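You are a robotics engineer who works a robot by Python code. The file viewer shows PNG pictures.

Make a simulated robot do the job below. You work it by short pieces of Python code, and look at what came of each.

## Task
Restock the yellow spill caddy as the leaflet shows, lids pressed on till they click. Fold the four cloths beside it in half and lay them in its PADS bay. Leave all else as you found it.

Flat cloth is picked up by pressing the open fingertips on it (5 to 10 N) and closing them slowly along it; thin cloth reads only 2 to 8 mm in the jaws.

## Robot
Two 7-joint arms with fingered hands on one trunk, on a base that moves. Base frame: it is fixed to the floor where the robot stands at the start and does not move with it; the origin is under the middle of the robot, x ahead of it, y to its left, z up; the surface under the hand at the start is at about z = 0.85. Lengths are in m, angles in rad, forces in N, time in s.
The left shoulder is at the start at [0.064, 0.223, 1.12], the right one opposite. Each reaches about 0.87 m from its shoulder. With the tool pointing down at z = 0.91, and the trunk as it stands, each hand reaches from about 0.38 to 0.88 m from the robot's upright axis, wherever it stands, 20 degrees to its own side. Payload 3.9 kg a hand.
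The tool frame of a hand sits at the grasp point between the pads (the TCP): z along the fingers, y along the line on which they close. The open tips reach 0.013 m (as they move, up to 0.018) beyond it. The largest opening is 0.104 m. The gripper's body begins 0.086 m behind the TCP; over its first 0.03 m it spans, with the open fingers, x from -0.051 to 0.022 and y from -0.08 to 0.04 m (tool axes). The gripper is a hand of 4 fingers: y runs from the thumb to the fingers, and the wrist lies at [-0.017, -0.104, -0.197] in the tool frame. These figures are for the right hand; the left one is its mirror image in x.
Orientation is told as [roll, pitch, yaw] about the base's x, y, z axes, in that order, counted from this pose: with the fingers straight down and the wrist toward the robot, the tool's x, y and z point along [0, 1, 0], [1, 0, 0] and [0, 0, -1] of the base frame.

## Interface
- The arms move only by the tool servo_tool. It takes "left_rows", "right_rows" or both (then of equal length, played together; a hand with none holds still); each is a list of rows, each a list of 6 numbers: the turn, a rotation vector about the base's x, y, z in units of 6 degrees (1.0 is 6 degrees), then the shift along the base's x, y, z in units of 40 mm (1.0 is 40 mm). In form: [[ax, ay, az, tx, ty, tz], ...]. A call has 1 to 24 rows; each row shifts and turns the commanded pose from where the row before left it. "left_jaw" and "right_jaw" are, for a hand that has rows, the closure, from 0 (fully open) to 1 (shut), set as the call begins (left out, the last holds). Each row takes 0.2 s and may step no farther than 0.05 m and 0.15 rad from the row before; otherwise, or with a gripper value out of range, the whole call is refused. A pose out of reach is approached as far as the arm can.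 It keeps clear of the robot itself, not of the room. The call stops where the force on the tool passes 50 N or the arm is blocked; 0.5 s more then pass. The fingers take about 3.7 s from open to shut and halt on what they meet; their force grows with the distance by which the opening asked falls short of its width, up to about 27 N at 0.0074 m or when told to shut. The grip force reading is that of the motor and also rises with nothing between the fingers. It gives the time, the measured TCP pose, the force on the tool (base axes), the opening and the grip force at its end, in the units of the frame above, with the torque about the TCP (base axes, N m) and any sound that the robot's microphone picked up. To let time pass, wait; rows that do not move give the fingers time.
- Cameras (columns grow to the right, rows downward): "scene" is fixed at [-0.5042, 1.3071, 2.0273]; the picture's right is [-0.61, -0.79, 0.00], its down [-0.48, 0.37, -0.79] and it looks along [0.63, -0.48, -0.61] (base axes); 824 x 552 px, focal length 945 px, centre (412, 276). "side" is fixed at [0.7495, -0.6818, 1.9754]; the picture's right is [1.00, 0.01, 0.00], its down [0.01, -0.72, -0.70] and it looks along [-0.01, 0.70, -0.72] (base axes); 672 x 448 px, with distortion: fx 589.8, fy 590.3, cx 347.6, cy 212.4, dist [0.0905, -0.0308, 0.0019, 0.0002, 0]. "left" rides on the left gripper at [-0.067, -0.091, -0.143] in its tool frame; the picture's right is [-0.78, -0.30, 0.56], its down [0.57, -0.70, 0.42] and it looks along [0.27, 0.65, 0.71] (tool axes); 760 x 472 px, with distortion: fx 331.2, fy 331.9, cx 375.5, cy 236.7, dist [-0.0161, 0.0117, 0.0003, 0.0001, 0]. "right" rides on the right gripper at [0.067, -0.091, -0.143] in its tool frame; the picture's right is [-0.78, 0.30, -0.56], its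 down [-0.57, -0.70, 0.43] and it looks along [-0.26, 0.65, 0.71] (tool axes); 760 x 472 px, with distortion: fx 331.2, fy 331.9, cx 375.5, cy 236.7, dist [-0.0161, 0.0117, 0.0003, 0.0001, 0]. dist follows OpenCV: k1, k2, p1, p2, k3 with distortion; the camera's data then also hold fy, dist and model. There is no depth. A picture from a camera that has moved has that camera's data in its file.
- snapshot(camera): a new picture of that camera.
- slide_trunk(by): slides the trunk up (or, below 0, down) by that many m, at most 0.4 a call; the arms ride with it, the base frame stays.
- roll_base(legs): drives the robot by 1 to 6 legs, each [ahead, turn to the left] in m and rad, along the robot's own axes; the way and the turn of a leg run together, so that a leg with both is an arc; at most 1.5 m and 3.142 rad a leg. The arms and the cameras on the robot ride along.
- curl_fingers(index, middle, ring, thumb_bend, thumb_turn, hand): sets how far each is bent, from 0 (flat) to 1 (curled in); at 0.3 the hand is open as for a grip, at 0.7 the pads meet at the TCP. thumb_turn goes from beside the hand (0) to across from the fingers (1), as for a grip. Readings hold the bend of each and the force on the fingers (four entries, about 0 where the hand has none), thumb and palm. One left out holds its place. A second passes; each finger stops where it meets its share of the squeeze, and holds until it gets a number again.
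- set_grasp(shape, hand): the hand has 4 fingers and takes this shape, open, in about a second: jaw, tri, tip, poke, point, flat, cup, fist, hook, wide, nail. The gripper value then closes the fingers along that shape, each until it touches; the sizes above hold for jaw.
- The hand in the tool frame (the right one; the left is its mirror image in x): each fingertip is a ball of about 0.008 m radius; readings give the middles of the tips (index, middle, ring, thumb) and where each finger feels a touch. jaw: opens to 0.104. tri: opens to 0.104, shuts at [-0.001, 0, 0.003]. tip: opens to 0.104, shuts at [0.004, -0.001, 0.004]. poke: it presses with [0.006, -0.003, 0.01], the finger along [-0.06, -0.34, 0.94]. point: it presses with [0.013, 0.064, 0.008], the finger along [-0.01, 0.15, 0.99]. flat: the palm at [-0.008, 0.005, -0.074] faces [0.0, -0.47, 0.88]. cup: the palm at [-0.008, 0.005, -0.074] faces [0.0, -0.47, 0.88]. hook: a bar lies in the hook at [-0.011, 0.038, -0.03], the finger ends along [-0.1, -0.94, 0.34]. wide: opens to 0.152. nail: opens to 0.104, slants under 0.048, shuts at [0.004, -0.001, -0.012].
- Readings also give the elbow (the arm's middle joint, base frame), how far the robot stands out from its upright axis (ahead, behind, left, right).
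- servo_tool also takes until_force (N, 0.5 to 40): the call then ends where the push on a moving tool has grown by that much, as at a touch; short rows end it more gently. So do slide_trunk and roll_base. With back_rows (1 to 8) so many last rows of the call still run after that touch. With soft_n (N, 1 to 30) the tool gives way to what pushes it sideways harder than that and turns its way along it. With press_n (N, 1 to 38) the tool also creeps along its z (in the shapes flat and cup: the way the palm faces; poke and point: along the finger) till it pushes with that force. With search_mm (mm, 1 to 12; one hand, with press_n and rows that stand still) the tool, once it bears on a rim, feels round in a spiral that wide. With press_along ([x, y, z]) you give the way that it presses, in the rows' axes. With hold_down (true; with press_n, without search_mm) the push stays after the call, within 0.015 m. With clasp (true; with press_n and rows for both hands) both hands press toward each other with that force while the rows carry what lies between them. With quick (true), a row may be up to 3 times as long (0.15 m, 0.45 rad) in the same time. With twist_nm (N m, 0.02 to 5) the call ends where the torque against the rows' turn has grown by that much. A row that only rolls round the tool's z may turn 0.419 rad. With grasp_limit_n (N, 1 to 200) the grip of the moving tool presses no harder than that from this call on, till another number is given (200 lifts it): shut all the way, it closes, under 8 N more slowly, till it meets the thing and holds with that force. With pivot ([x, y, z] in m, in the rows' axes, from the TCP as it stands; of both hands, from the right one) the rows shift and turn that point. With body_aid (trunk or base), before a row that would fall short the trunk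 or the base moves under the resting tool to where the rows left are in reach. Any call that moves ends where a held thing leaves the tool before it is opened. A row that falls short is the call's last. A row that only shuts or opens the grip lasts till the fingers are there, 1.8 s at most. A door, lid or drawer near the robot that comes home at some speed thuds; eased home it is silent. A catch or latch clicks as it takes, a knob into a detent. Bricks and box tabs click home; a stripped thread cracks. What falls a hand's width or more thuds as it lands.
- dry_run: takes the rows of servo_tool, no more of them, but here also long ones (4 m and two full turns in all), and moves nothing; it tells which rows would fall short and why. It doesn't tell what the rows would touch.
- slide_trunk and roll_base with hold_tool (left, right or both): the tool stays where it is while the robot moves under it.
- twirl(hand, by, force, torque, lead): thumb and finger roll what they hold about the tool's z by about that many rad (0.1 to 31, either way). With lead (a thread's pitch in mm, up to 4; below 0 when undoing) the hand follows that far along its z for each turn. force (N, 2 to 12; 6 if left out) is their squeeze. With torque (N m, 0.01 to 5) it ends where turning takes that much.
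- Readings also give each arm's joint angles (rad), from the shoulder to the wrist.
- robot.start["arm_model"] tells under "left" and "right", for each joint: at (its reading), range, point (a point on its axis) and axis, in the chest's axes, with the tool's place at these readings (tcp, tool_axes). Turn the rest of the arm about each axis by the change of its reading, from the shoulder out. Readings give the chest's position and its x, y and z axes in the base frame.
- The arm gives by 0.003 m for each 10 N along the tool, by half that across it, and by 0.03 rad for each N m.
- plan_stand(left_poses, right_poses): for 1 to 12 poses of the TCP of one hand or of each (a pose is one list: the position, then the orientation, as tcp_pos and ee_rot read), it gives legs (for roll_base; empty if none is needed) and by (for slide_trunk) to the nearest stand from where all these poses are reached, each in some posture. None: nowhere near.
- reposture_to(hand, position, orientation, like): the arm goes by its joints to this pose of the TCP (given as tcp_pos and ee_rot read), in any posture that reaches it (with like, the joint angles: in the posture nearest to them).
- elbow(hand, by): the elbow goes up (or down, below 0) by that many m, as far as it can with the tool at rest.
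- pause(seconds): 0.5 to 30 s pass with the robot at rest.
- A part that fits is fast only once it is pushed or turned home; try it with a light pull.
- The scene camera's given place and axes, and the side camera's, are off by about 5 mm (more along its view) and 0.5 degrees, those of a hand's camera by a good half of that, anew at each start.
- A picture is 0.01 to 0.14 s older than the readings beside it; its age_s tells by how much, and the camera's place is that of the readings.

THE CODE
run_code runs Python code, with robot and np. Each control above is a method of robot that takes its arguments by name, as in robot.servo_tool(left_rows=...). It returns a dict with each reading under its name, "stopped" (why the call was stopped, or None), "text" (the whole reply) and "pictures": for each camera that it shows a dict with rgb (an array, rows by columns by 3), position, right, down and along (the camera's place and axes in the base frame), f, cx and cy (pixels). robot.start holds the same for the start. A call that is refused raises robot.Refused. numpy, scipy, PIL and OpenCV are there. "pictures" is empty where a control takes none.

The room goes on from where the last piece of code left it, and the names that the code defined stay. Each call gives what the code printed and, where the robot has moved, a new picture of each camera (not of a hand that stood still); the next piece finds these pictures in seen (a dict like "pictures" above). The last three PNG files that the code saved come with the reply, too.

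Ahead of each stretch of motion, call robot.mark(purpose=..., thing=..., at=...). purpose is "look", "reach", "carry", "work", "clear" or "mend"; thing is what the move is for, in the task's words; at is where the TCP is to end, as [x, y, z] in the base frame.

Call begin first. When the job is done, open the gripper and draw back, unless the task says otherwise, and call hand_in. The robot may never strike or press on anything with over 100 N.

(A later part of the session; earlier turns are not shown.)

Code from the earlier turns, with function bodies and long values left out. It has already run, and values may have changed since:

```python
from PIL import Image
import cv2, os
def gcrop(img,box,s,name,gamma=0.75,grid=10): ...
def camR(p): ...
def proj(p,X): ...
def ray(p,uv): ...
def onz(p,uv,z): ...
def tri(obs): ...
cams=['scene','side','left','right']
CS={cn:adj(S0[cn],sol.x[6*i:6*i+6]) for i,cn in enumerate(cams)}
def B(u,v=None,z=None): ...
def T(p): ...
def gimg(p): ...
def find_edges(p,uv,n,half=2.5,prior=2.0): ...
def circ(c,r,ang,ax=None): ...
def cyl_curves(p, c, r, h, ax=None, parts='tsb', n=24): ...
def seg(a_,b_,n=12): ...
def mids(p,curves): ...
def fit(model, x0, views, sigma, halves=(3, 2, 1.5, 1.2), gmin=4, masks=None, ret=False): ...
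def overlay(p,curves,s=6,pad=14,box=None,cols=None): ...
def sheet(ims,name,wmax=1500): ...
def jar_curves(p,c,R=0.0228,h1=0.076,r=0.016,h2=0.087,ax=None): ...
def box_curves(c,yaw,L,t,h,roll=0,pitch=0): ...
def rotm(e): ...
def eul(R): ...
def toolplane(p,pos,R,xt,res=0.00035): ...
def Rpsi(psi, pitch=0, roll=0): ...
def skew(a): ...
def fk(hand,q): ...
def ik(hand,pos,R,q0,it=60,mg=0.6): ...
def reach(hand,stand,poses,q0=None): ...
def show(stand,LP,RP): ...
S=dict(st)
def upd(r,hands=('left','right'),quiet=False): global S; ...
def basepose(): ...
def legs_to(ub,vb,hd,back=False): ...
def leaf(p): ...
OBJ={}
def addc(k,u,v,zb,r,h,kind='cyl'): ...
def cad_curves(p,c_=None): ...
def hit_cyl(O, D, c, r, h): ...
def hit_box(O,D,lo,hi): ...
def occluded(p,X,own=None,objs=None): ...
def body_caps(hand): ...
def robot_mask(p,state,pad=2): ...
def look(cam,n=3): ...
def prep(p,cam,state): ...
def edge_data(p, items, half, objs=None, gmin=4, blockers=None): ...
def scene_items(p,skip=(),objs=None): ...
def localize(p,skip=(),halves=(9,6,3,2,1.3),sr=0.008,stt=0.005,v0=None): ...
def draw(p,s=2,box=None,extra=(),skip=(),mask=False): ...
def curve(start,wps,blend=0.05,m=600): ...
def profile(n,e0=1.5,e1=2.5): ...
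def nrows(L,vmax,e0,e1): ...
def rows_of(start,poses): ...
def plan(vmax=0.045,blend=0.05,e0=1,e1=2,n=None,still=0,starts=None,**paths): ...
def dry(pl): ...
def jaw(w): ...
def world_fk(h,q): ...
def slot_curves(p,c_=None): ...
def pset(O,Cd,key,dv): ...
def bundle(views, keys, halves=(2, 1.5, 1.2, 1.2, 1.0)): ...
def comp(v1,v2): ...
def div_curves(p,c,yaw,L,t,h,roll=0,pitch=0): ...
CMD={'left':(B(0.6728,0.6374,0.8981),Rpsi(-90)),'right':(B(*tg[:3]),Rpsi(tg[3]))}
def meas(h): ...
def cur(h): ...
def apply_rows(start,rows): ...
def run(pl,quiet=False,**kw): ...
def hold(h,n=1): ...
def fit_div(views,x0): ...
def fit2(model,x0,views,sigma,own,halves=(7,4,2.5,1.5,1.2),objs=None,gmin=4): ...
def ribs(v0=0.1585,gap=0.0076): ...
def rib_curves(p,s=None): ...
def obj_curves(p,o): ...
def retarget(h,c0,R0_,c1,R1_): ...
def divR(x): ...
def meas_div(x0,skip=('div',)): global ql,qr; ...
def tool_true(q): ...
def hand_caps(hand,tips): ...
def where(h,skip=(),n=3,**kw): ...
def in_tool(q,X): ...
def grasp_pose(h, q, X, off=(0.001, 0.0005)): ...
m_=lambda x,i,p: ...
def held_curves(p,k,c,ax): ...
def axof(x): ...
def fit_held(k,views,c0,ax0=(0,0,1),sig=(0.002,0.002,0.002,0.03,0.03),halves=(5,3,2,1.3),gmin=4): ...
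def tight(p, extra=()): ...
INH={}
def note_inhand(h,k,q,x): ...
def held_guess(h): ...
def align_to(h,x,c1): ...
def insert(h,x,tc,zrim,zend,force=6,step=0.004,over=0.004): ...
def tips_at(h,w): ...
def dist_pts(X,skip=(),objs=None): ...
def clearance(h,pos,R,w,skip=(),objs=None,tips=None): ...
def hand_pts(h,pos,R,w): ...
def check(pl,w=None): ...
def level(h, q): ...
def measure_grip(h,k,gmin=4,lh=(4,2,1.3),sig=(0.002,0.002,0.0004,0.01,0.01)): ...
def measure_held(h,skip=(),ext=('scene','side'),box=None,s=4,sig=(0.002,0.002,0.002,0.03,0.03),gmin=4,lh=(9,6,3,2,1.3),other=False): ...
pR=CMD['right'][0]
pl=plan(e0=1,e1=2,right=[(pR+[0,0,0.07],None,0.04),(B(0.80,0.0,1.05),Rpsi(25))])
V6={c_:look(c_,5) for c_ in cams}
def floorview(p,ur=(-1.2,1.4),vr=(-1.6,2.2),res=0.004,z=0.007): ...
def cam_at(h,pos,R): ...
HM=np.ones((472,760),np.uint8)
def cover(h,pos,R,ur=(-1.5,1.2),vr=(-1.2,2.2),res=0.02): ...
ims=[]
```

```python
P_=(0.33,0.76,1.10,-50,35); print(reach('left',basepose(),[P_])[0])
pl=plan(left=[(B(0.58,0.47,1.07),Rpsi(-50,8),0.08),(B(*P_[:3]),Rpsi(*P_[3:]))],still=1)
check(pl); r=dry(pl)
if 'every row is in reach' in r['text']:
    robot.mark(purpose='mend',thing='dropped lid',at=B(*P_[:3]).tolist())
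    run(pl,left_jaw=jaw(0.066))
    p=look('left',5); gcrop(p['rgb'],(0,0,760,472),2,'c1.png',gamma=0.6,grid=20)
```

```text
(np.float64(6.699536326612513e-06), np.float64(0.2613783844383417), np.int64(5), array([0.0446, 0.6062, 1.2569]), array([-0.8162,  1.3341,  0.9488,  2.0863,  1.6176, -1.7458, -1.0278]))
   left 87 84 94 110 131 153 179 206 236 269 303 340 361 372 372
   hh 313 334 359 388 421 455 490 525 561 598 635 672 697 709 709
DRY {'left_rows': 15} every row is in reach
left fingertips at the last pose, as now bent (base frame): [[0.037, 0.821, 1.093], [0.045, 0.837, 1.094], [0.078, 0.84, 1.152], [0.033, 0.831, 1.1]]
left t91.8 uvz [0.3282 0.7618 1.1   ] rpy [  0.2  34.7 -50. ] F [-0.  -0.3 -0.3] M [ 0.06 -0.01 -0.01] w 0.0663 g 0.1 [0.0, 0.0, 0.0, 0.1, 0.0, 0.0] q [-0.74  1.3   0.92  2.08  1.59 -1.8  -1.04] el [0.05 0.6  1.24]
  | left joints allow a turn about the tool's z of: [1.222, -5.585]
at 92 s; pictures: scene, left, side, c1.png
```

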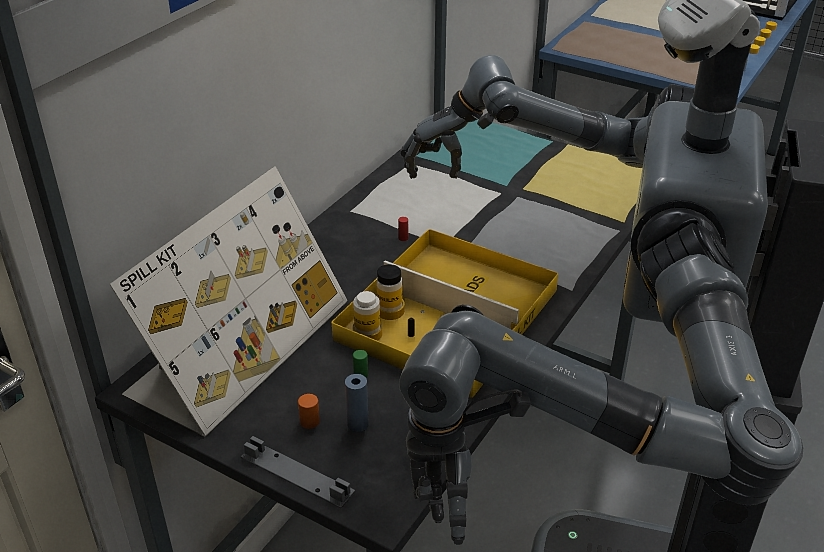

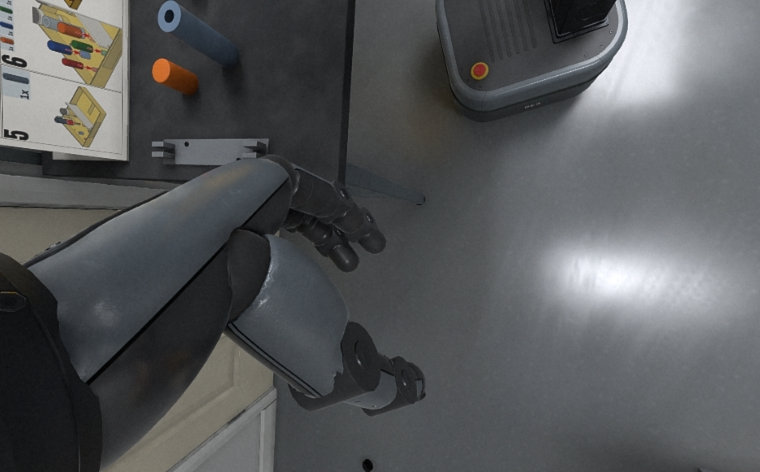

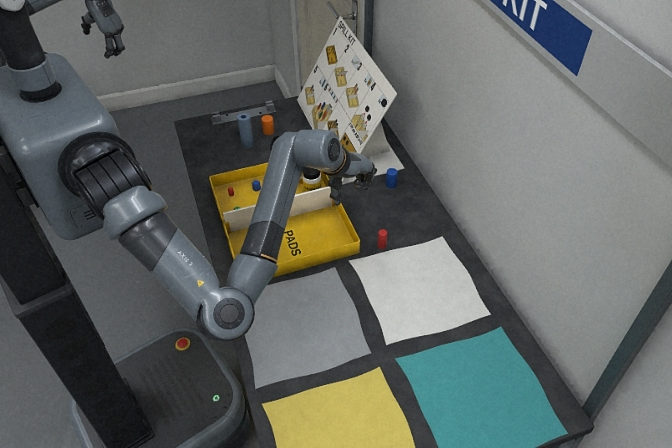

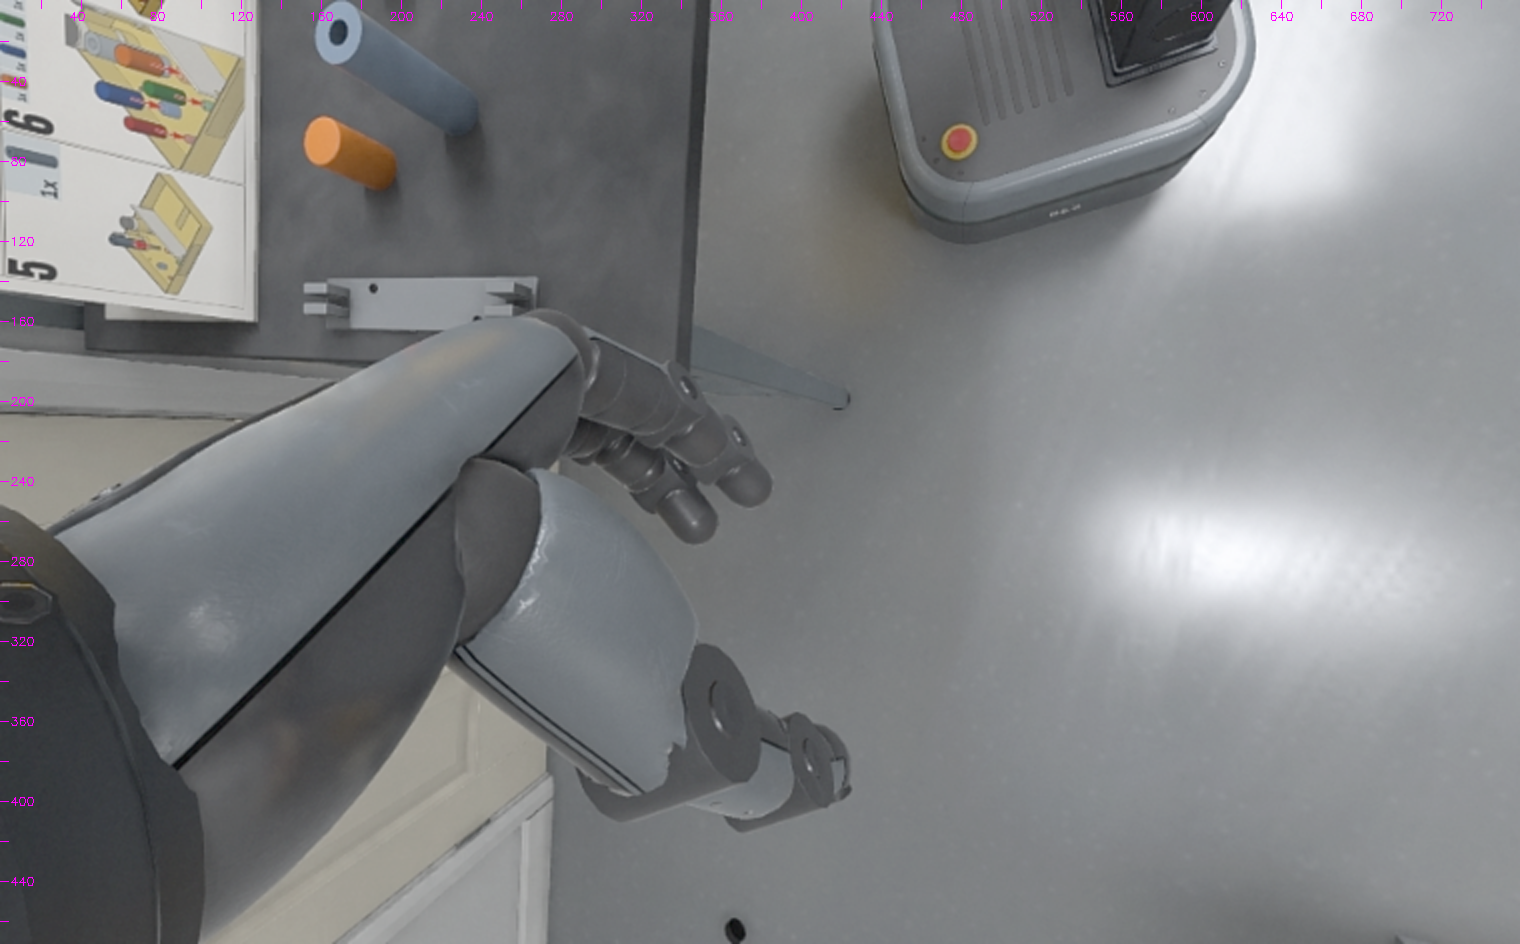

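```python
p=look('left',12); PF=p
print('lid',T(onz(p,(367.3,464.8),0.007)))
for nm,uv in [('skirting far',(275,470)),('skirting near door',(275,390)),('bin?',(700,469))]: print(nm,T(onz(p,uv,0.0)))
gcrop(p['rgb'],(345,445,390,472),24,'c1.png',gamma=0.45,grid=0)
for nm,uv in [('left wall foot a',(110,112)),('left wall foot b',(270,82)),('corner',(277,81)),('bin foot',(45,160))]: print(nm,T(onz(CS['side'],uv,0.0)))
Image.fromarray(np.vstack([floorview(CS['side'],ur=(-0.8,1.4),vr=(-0.2,2.6),res=0.003),floorview(p,ur=(-0.8,1.4),vr=(-0.2,2.6),res=0.003)])).save('c2.png')
```

```text
lid [0.6261 1.7671 0.007 ]
skirting far [1.0688 1.9317 0.    ]
skirting near door [1.0881 1.5497 0.    ]
bin? [-0.4654  1.4524  0.    ]
left wall foot a [0.1657 2.0615 0.    ]
left wall foot b [1.0642 2.0559 0.    ]
corner [1.1058 2.0522 0.    ]
bin foot [-0.1662  1.7546 -0.    ]
at 92 s; pictures: c1.png, c2.png
```

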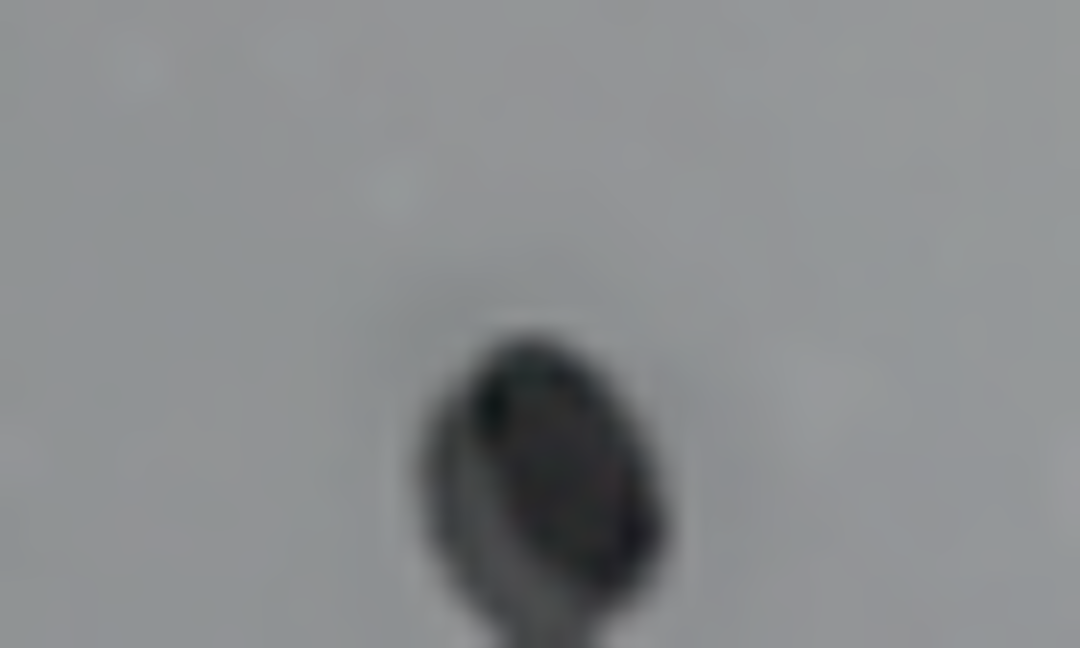

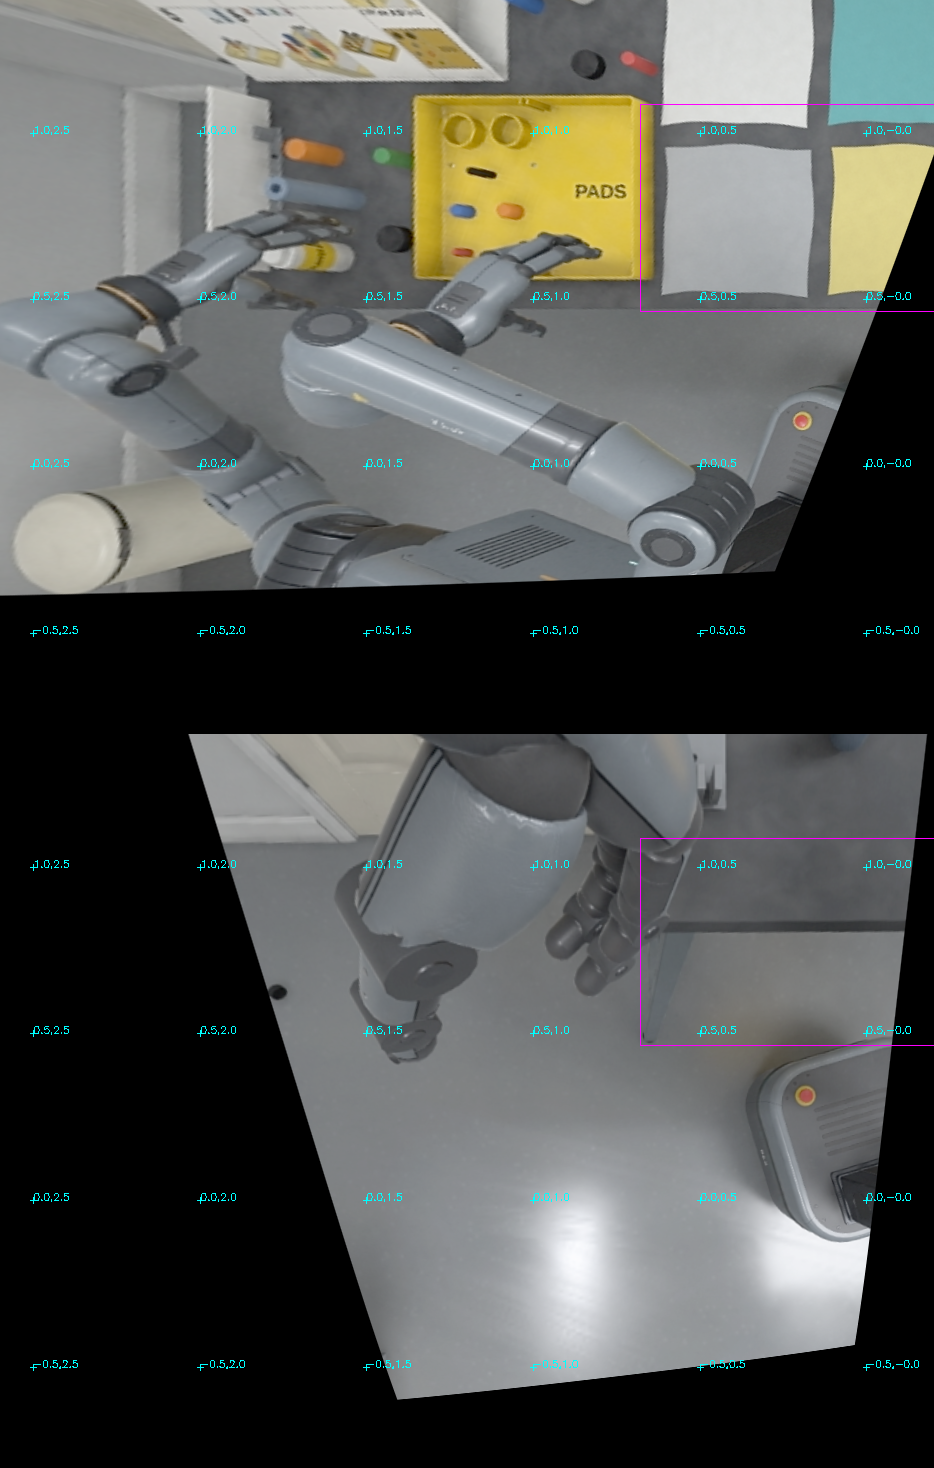

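```python
def rel2T(a_,l_,z):
    ub,vb,hd,_=basepose(); c_,s_=np.cos(np.radians(hd)),np.sin(np.radians(hd)); return (ub+a_*c_-l_*s_,vb+a_*s_+l_*c_,z)
tgL=rel2T(0.47,0.27,1.10); print(tgL)
pl=plan(left=[(B(*tgL),Rpsi(basepose()[2]-15))]); check(pl); r=dry(pl)
robot.mark(purpose='mend',thing='dropped lid',at=B(0.626,1.767,0.02).tolist())
run(pl)
def sync():
    for h in ('left','right'): CMD[h]=meas(h)
lg=[[0.0,float(np.radians(96-basepose()[2]))],[0.75,0.0],[0.50,float(np.radians(-54))]]
r=upd(robot.roll_base(legs=lg)); sync(); print(basepose())
```

```text
(np.float64(0.585088180442808), np.float64(0.5266539292332426), 1.1)
   left 348 315 281 248 218 188 164 147 141 139
   hh 693 660 629 599 569 541 509 469 442 429
DRY {'left_rows': 10} every row is in reach
left fingertips at the last pose, as now bent (base frame): [[0.401, 0.706, 1.096], [0.393, 0.726, 1.096], [0.342, 0.725, 1.154], [0.321, 0.684, 1.097]]
left t94.2 uvz [0.5841 0.5274 1.1002] rpy [-0.   0.1  1.7] F [ 0.2  0.  -0.2] M [-0.   -0.01 -0.01] w 0.0663 g 0.0 [0.0, 0.0, 0.1, 0.0, 0.1, 0.0] q [-0.37  1.74  0.34  2.45  1.24 -0.9   0.74] el [0.14 0.64 1.32]
  | left joints allow a turn about the tool's z of: [3.665, -2.094]
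left t104.8 uvz [0.4507 1.847  1.1004] rpy [-0.1  0.1 27.8] F [-0.1 -0.1  0.2] M [ 0.02 -0.01 -0.01] w 0.0663 g 0.1 [0.1, 0.0, 0.0, 0.1, 0.0, 0.0] q [-0.37  1.73  0.34  2.45  1.25 -0.91  0.74] el [0.   1.75 1.32]
right t104.8 uvz [0.8773 1.4685 1.0504] rpy [ 0.1  0.3 51.2] F [-0.1  0.1 -0.2] M [-0.01 -0.03 -0.02] w 0.0621 g 0.0 [0.0, 0.0, 0.1, 0.0, 0.1, 0.0] q [ 0.14  0.89 -0.07  2.24  0.77 -1.46  0.46] el [0.69 1.09 1.09]
(np.float64(0.29198523710313834), np.float64(1.3283430360090818), np.float64(42.497244802929806), 1.268)
at 105 s; pictures: scene, right, left, side
```

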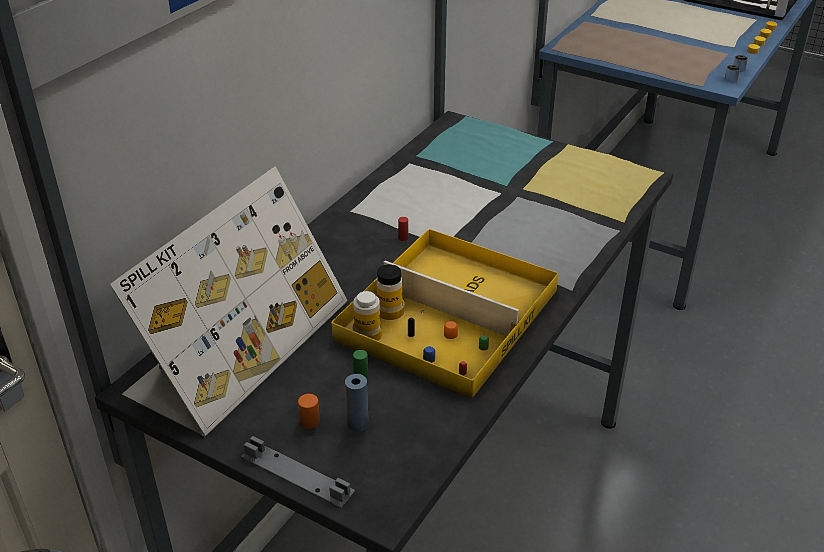

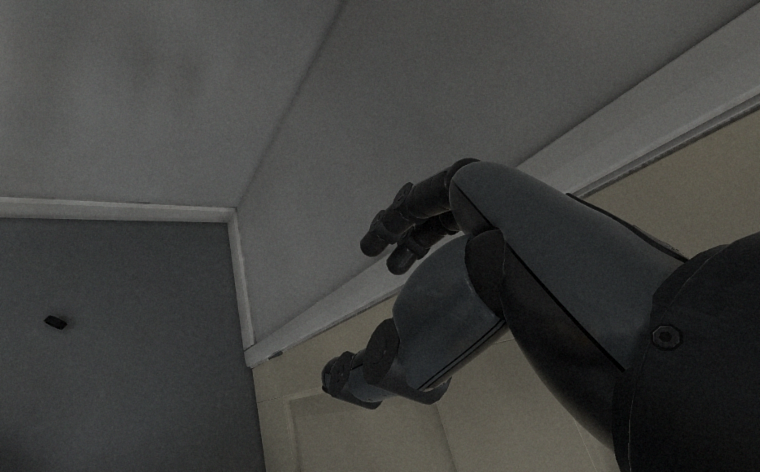

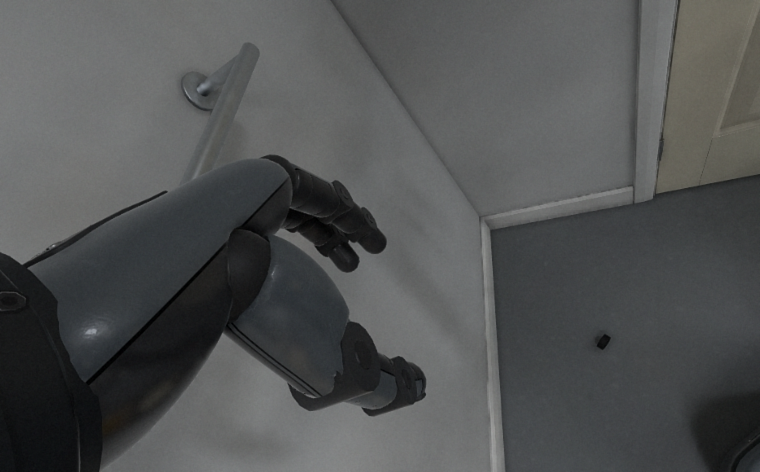

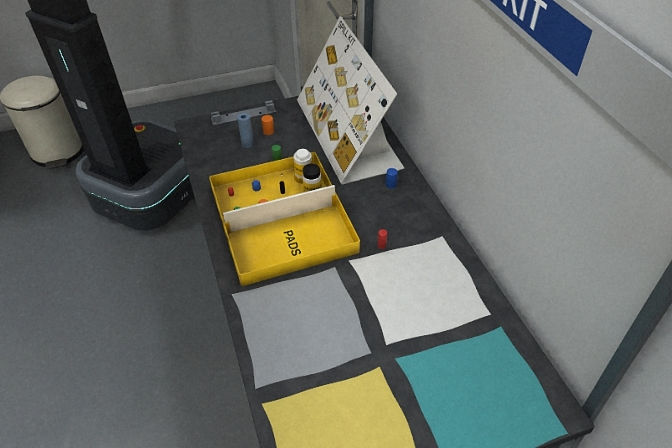

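```python
V7={c_:look(c_,8) for c_ in cams}
Xl,rr=tri([(V7['left'],np.array([603.5,341.])),(V7['right'],np.array([55.5,322.])),(PF,np.array([367.3,464.8]))]); print('lid',T(Xl),rr)
def onv(p,uv,v):
    d=T(ray(p,uv)); o=T(p['position']); return o+d*(v-o[1])/d[1]
print('wall foot',T(onz(V7['left'],(492,228),0)),T(onz(V7['left'],(503,460),0)),T(onz(V7['right'],(225,222),0)),T(onz(V7['right'],(5,217),0)))
print('rail plate',onv(V7['left'],(200,90),2.07),'rail end',onv(V7['left'],(250,48),2.0),onv(V7['left'],(195,178),2.0))
bf=T(onz(V7['side'],(62,163),0)); print('bin front foot',bf)
for v in (1.8,1.85,1.9): print('bin top',onv(V7['side'],(29,92),v),onv(V7['side'],(59,92),v))
def disc_curves(p,x):
    ax=B(np.cos(x[2]),np.sin(x[2]),0); c_=B(x[0],x[1],0.023)
    dv=p['position']-c_
    if dv@ax<0: ax=-ax
    return cyl_curves(p,c_-ax*0.00735,0.023,0.0147,ax,n=24)
ims=[]
for p,uv in [(V7['left'],(603,341)),(V7['right'],(55,322))]:
    b_=(uv[0]-20,uv[1]-20,uv[0]+20,uv[1]+20); a_=(255*(p['rgb'][b_[1]:b_[3],b_[0]:b_[2]]/255.)**0.45).astype(np.uint8); ims.append(cv2.resize(a_,None,fx=16,fy=16,interpolation=cv2.INTER_CUBIC))
sheet(ims,'c1.png')
ims=[]
for p in (V7['left'],V7['right'],PF): ims.append(floorview(p,ur=(0.55,0.71),vr=(1.69,1.85),res=0.0004,z=0.023))
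sheet(ims,'c2.png')
```

```text
lid [0.6315 1.7566 0.0104] [array([3.8, 2.1]), array([ 0.5, -5.2]), array([-1.3, -2.2])]
wall foot [1.1003 2.0765 0.    ] [0.2846 2.0877 0.    ] [1.0796 2.0588 0.    ] [0.5145 2.0535 0.    ]
rail plate [0.6873 2.07   1.1594] rail end [0.7135 2.     1.1542] [0.5485 2.     1.1537]
bin front foot [-0.0901  1.7032 -0.    ]
bin top [-0.109   1.8     0.3583] [0.0096 1.8    0.3323]
bin top [-0.1195  1.85    0.3284] [0.0013 1.85   0.3019]
bin top [-0.13    1.9     0.2985] [-0.0071  1.9     0.2715]
at 105 s; pictures: c1.png, c2.png
```

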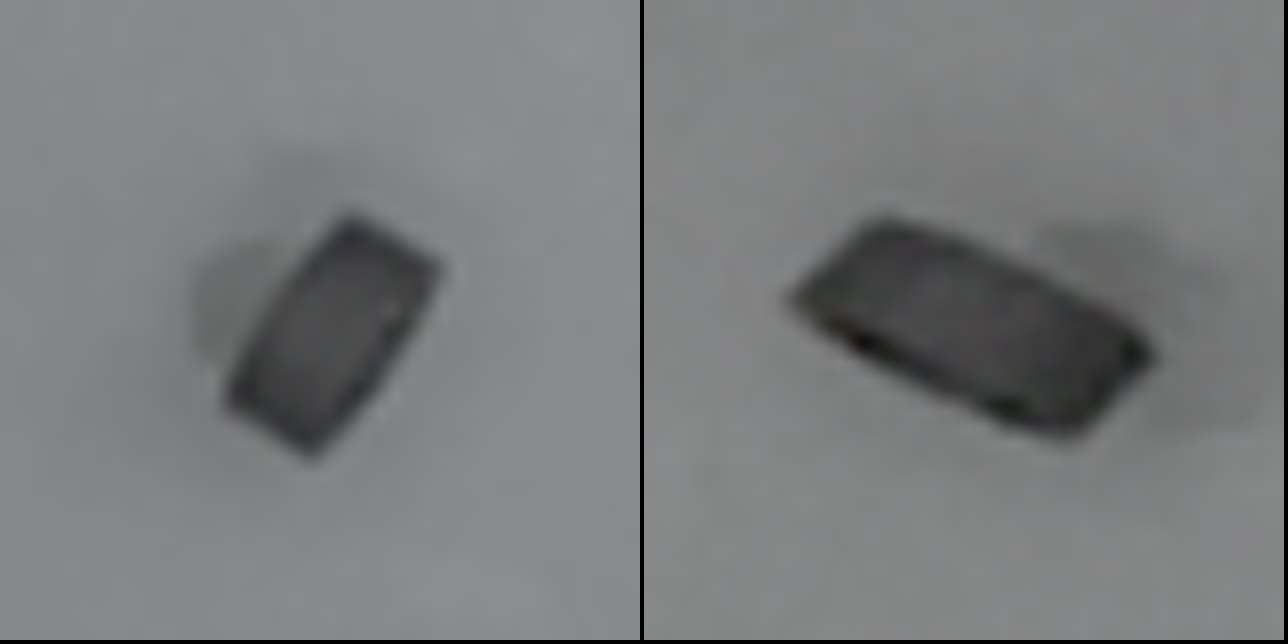

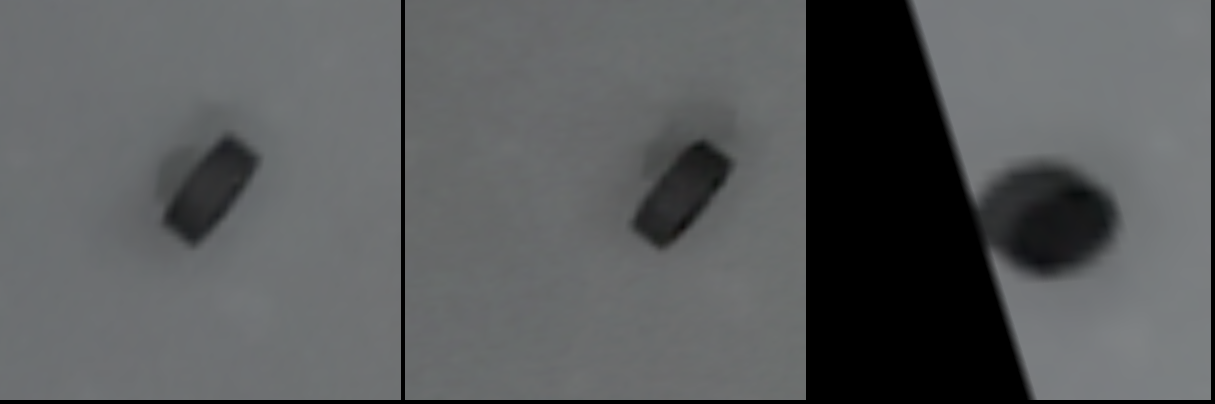

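```python
bp=basepose()
for zc in (0.6,0.65,0.7):
    for P_ in [(0.60,1.72,0.12,30),(0.632,1.762,0.04,50),(0.66,1.79,0.013,30),(0.66,1.79,0.013,0),(0.61,1.73,0.013,10)]:
        e,m,j,el,q=reach('left',(*bp[:3],zc),[P_])[0]; print(zc,P_,'%.3f %.2f'%(e,m),q.round(2),el.round(2))
upd(robot.slide_trunk(by=-0.4),quiet=True); r=upd(robot.slide_trunk(by=-0.25)); sync(); print(basepose())
pl=plan(left=[(B(0.56,1.76,0.33),Rpsi(35),0.1),(B(0.605,1.725,0.10),Rpsi(45))],still=1); r=dry(pl)
```

```text
0.6 (0.6, 1.72, 0.12, 30) 0.000 0.65 [-0.03  0.25 -0.64  1.78 -0.12 -1.03  0.52] [0.17 1.59 0.31]
0.6 (0.632, 1.762, 0.04, 50) 0.000 0.53 [ 0.14  0.13 -0.64  1.29 -0.36 -0.9   1.01] [0.23 1.6  0.32]
0.6 (0.66, 1.79, 0.013, 30) 0.000 0.53 [ 0.28  0.13 -0.58  1.08 -0.05 -0.64  0.52] [0.26 1.62 0.33]
0.6 (0.66, 1.79, 0.013, 0) 0.000 0.66 [ 0.39  0.26 -0.64  1.09  0.67 -0.65 -0.34] [0.26 1.67 0.35]
0.6 (0.61, 1.73, 0.013, 10) 0.000 0.66 [ 0.09  0.25 -0.64  1.4   0.23 -0.68  0.05] [0.19 1.61 0.32]
0.65 (0.6, 1.72, 0.12, 30) 0.000 0.59 [-0.05  0.19 -0.62  1.62 -0.17 -0.88  0.51] [0.17 1.58 0.36]
0.65 (0.632, 1.762, 0.04, 50) 0.000 0.53 [ 0.21  0.13 -0.71  1.06 -0.41 -0.76  1.18] [0.25 1.61 0.37]
0.65 (0.66, 1.79, 0.013, 30) 0.000 0.52 [ 0.39  0.12 -0.72  0.77 -0.08 -0.44  0.73] [0.29 1.63 0.39]
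0.65 (0.66, 1.79, 0.013, 0) 0.000 0.57 [ 0.49  0.17 -0.68  0.78  0.84 -0.49 -0.51] [0.3  1.66 0.41]
0.65 (0.61, 1.73, 0.013, 10) 0.000 0.58 [ 0.13  0.18 -0.64  1.17  0.24 -0.53  0.  ] [0.22 1.61 0.37]
0.7 (0.6, 1.72, 0.12, 30) 0.000 0.54 [-0.03  0.14 -0.6   1.42 -0.22 -0.73  0.53] [0.19 1.57 0.41]
0.7 (0.632, 1.762, 0.04, 50) 0.000 0.50 [ 0.32  0.1  -0.84  0.74 -0.47 -0.6   1.44] [0.28 1.62 0.43]
0.7 (0.66, 1.79, 0.013, 30) 0.032 0.34 [ 0.58  0.11 -1.43  0.37 -0.02 -0.18  1.42] [0.32 1.64 0.46]
0.7 (0.66, 1.79, 0.013, 0) 0.031 0.46 [ 0.64  0.13 -1.04  0.5   1.44 -0.27 -0.76] [0.34 1.66 0.48]
0.7 (0.61, 1.73, 0.013, 10) 0.000 0.52 [ 0.24  0.12 -0.68  0.86  0.3  -0.33 -0.02] [0.26 1.61 0.42]
left t114.0 uvz [0.4514 1.8472 0.4515] rpy [-0.1  0.1 27.8] F [-0.1 -0.2 -0.2] M [ 0.05 -0.04  0.01] w 0.0663 g 0.1 [0.0, 0.0, 0.1, 0.0, 0.2, 0.1] q [-0.37  1.73  0.34  2.45  1.25 -0.91  0.74] el [0.   1.76 0.67]
right t114.0 uvz [0.8782 1.4687 0.4013] rpy [ 0.1  0.2 51.2] F [ 0.1  0.2 -0.4] M [-0.01  0.    0.01] w 0.0621 g 0.1 [0.0, 0.0, 0.0, 0.0, 0.0, 0.0] q [ 0.15  0.89 -0.07  2.24  0.77 -1.46  0.46] el [0.69 1.09 0.44]
(np.float64(0.2921494764749772), np.float64(1.3284947773308697), np.float64(42.497244802929806), 0.6184)
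DRY {'left_rows': 12} every row is in reach
left fingertips at the last pose, as now bent (base frame): [[-0.018, 1.86, 0.095], [-0.037, 1.869, 0.095], [-0.074, 1.833, 0.153], [-0.061, 1.789, 0.096]]
at 114 s; pictures: scene, right, left, side
```

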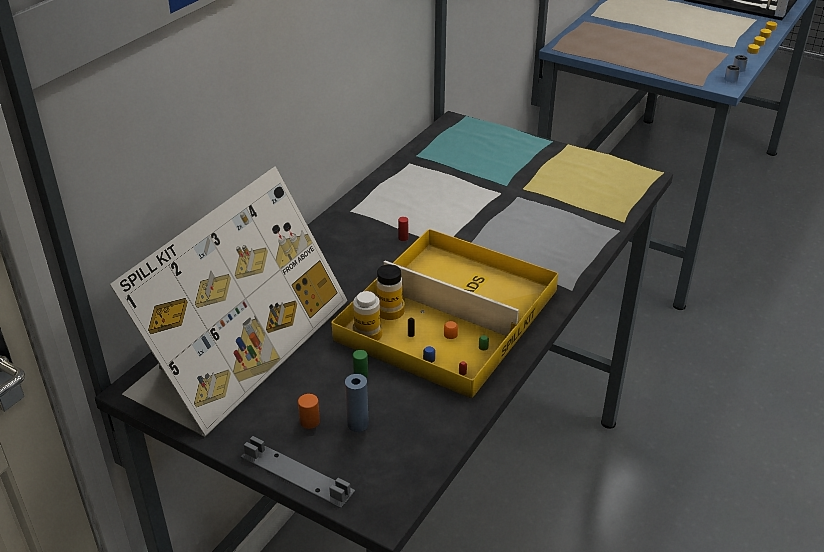

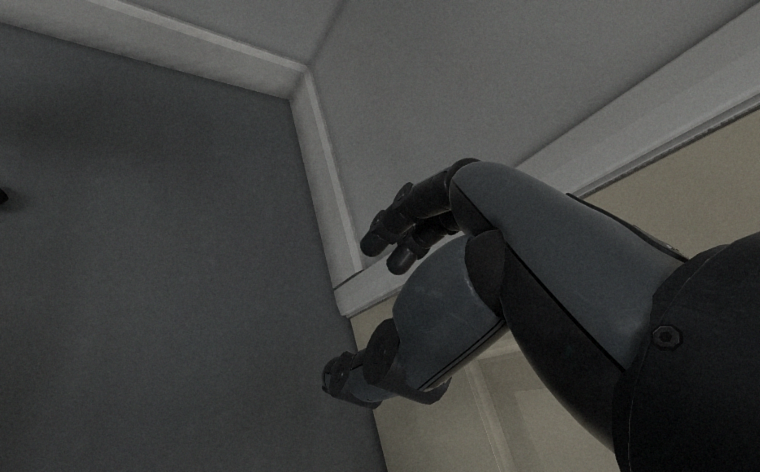

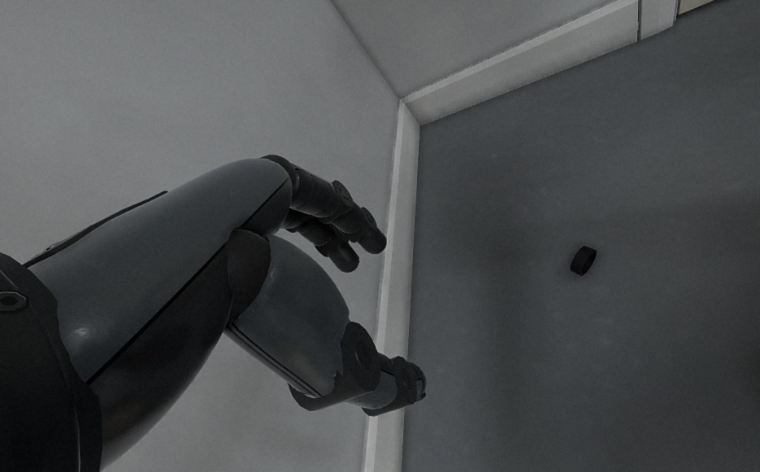

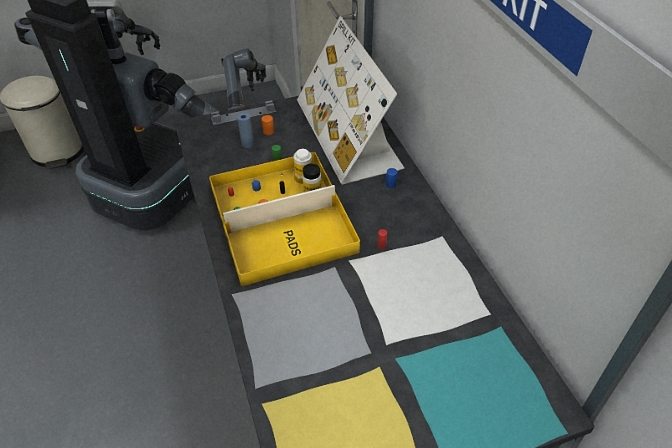

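```python
Vf0=look('left',8)
run(pl)
Vf1=look('left',12)
uv=proj(Vf1,B(0.632,1.762,0.023))[0].astype(int); print(uv)
a_=(255*(np.clip(Vf1['rgb'][uv[1]-55:uv[1]+55,uv[0]-55:uv[0]+55]/120.,0,1))**0.6).astype(np.uint8); Image.fromarray(cv2.resize(a_,None,fx=8,fy=8,interpolation=cv2.INTER_CUBIC)).save('c1.png')
```

```text
left t118.0 uvz [0.6051 1.7249 0.0985] rpy [ 0.1  0.1 45.1] F [-0.1 -0.2 -0.2] M [ 0.04 -0.03  0.  ] w 0.0663 g 0.1 [0.0, 0.1, 0.0, 0.0, 0.0, 0.1] q [ 0.14  0.39 -0.87  1.61 -0.23 -1.06  1.12] el [0.18 1.64 0.35]
  | left joints allow a turn about the tool's z of: [4.014, 0.0]
[405 286]
at 118 s; pictures: scene, left, side, c1.png
```

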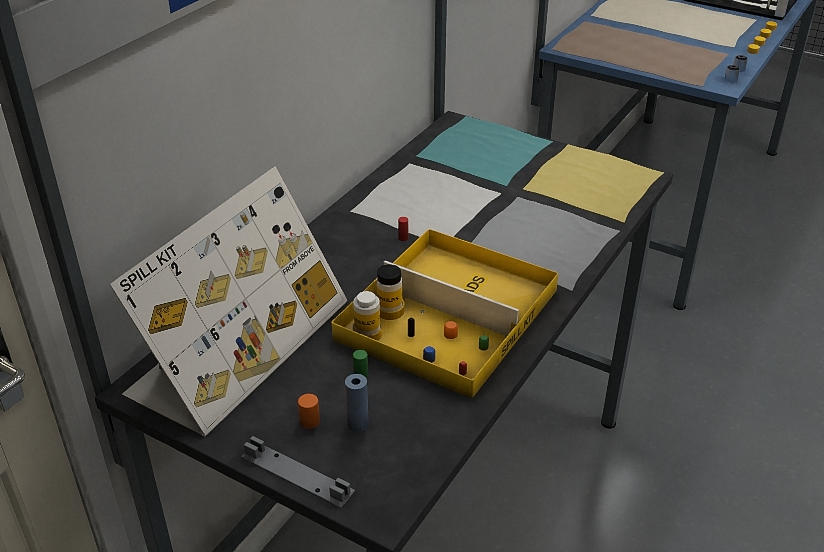

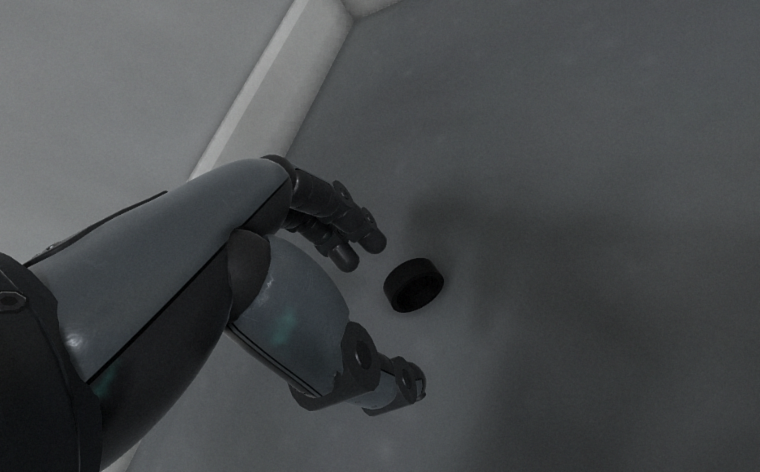

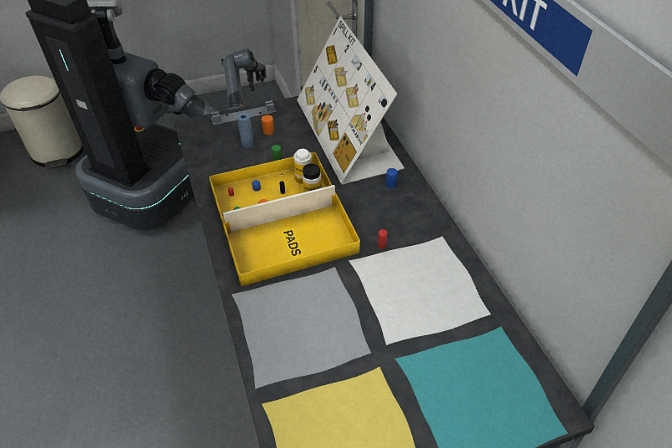

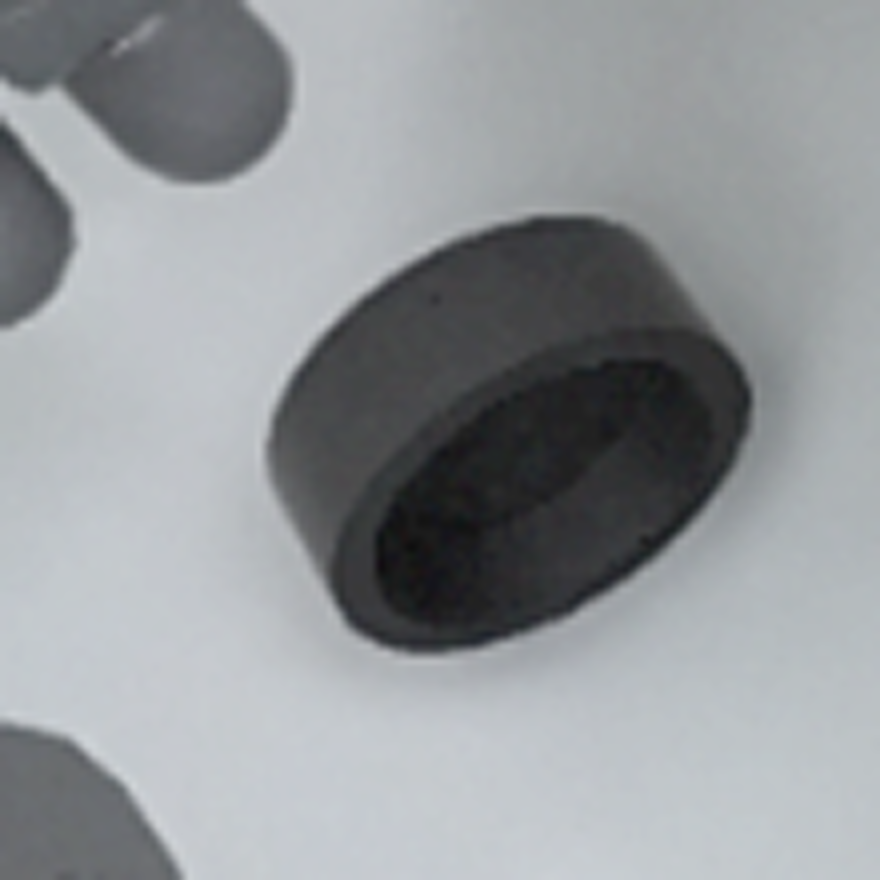

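```python
def standing(x,i,p):
    ax=-B(np.cos(x[3]),np.sin(x[3]),0); c_=B(x[0],x[1],x[2])
    return cyl_curves(p,c_-ax*0.00735,0.023,0.0147,ax,n=36)+cyl_curves(p,c_-ax*0.00735,0.018,0.0147,ax,parts='t',n=24)
def fit3(model,x0,views,sigma,halves=(10,7,4,2.5,1.5,1.2),gmin=2):
    global occluded
    keep=occluded; occluded=lambda p,X,own=None,objs=None: np.zeros(len(X),bool)
    try: return fit2(model,x0,views,sigma,'x',halves=halves,gmin=gmin)
    finally: occluded=keep
c0=T(onz(Vf1,(413.3,285.),0.023))
xs,qq,sd=fit3(standing,[c0[0],c0[1],0.023,np.radians(53)],[Vf1],[0.004,0.004,0.002,0.1],halves=(4,2.5,1.5,1.2)); print(xs,np.degrees(xs[3]),qq,sd)
Image.fromarray(overlay(Vf1,standing(xs,0,Vf1),s=8)).save('c1.png')
an=np.degrees(xs[3]); dirv=B(np.cos(xs[3]),np.sin(xs[3]),0); cL=B(xs[0],xs[1],0.0)
zoff=xs[2]-0.023
# fingertip centres are 0.06 ahead of the TCP when fully open; they start 8 mm behind the lid's back
p_behind=cL+dirv*(0.00735+0.008+0.008-0.06)+[0,0,0.0405+zoff]
pl=plan(vmax=0.02,e0=1,e1=2,left=[(p_behind+[0,0,0.035],Rpsi(an),0.015),(p_behind,Rpsi(an))]); r=dry(pl); print(T(p_behind))
```

```text
[0.6345 1.7572 0.0198 0.9112] 52.20912655589149 [(110, 0.23)] [0.0001 0.0003 0.0005 0.0055]
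DRY {'left_rows': 6} every row is in reach
left fingertips at the last pose, as now bent (base frame): [[-0.017, 1.868, 0.032], [-0.037, 1.876, 0.032], [-0.069, 1.835, 0.09], [-0.051, 1.793, 0.033]]
[0.612  1.7282 0.0373]
at 118 s; pictures: scene, side, c1.png
```

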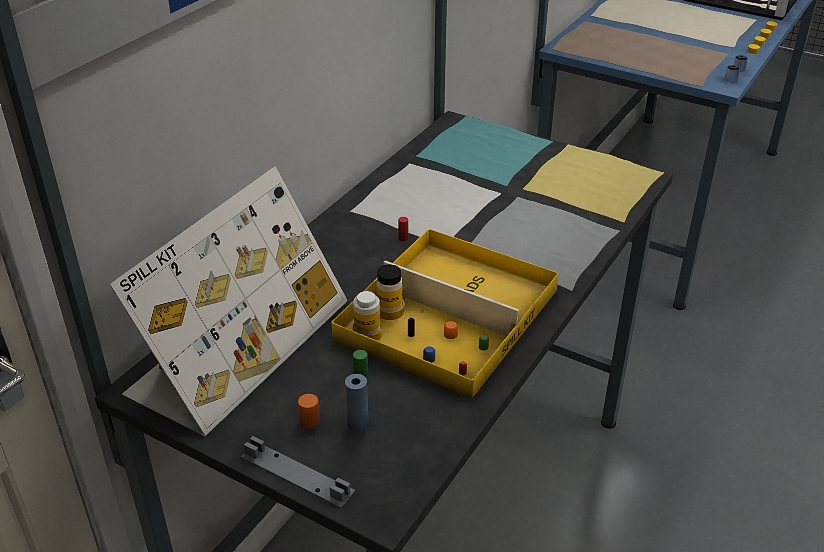

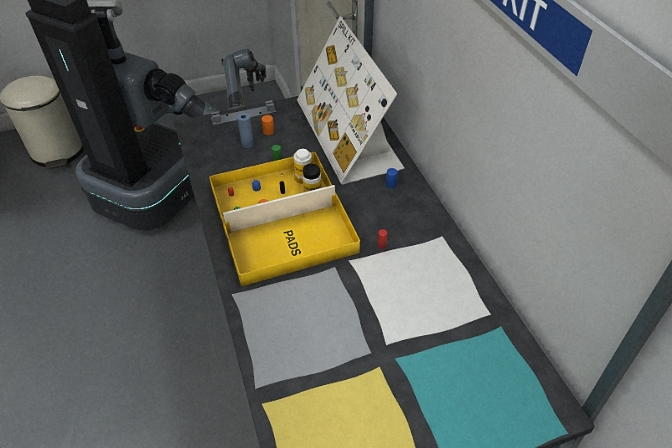

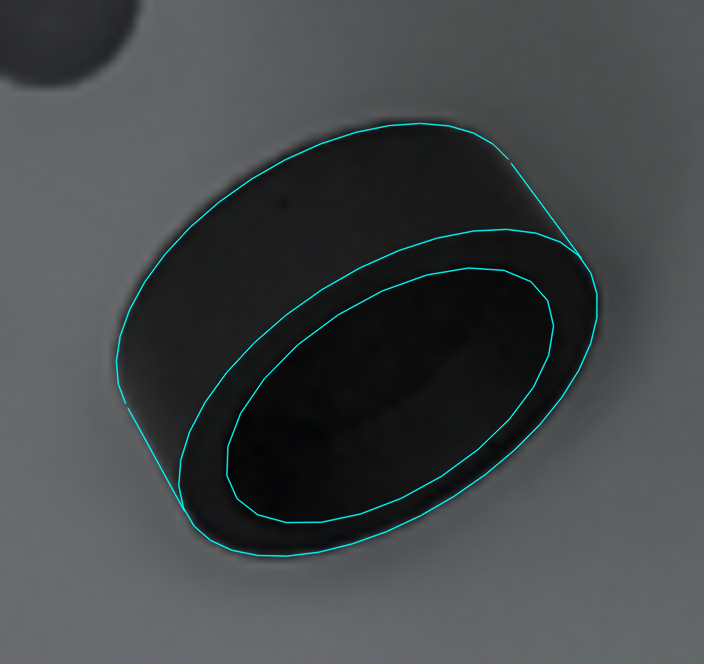

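```python
p_behind[2]=0.039
run(plan(vmax=0.009,e0=2,e1=1,left=[(p_behind+[0,0,0.04],Rpsi(an),0.015),(p_behind,Rpsi(an))]),left_jaw=0.0); print(S['left_fingertips'])
run(plan(vmax=0.004,e0=0,e1=0,still=3,left=[(p_behind-dirv*0.030,None)]))
```

```text
left t121.1 uvz [0.6122 1.7287 0.0374] rpy [ 0.2 -0.2 52.2] F [ 0.1 -0.4 -0.2] M [ 0.07 -0.02  0.01] w 0.0939 g 0.1 [0.0, 0.0, 0.1, 0.0, 0.0, 0.0] q [ 0.35  0.44 -1.18  1.36 -0.2  -1.    1.57] el [0.22 1.69 0.37]
  | left joints allow a turn about the tool's z of: [2.269, 0.0]
[[-0.0119, 0.0589, 0.0031], [0.0109, 0.0602, 0.0038], [0.0297, -0.0068, -0.0543], [-0.0003, -0.0595, -0.0005]]
Traceback (most recent call last):
  File "code17", line 32, in plan
    n=n or max(nrows(c_[1],vmax,e0,e1) for c_ in cv.values()); fr=profile(n,e0,e1)
           ~~~^^^^^^^^^^^^^^^^^^^^^^^^^^^^^^^^^^^^^^^^^^^^^^^
  File "code17", line 32, in <genexpr>
    n=n or max(nrows(c_[1],vmax,e0,e1) for c_ in cv.values()); fr=profile(n,e0,e1)
               ~~~~~^^^^^^^^^^^^^^^^^^
  File "code17", line 22, in nrows
    while L*np.diff(np.r_[0,profile(n,e0,e1)]).max()>vmax: n+=1
                            ~~~~~~~^^^^^^^^^
  File "code17", line 19, in profile
    i=np.arange(n); w=np.minimum(1,np.minimum((i+1)/(e0+1) if e0 else 1,(n-i)/(e1+1) if e1 else 1)); return np.cumsum(w)/w.sum()
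<run_path>.BrokenOff: this piece has run for an hour
at 121 s; pictures: scene, left, side
```

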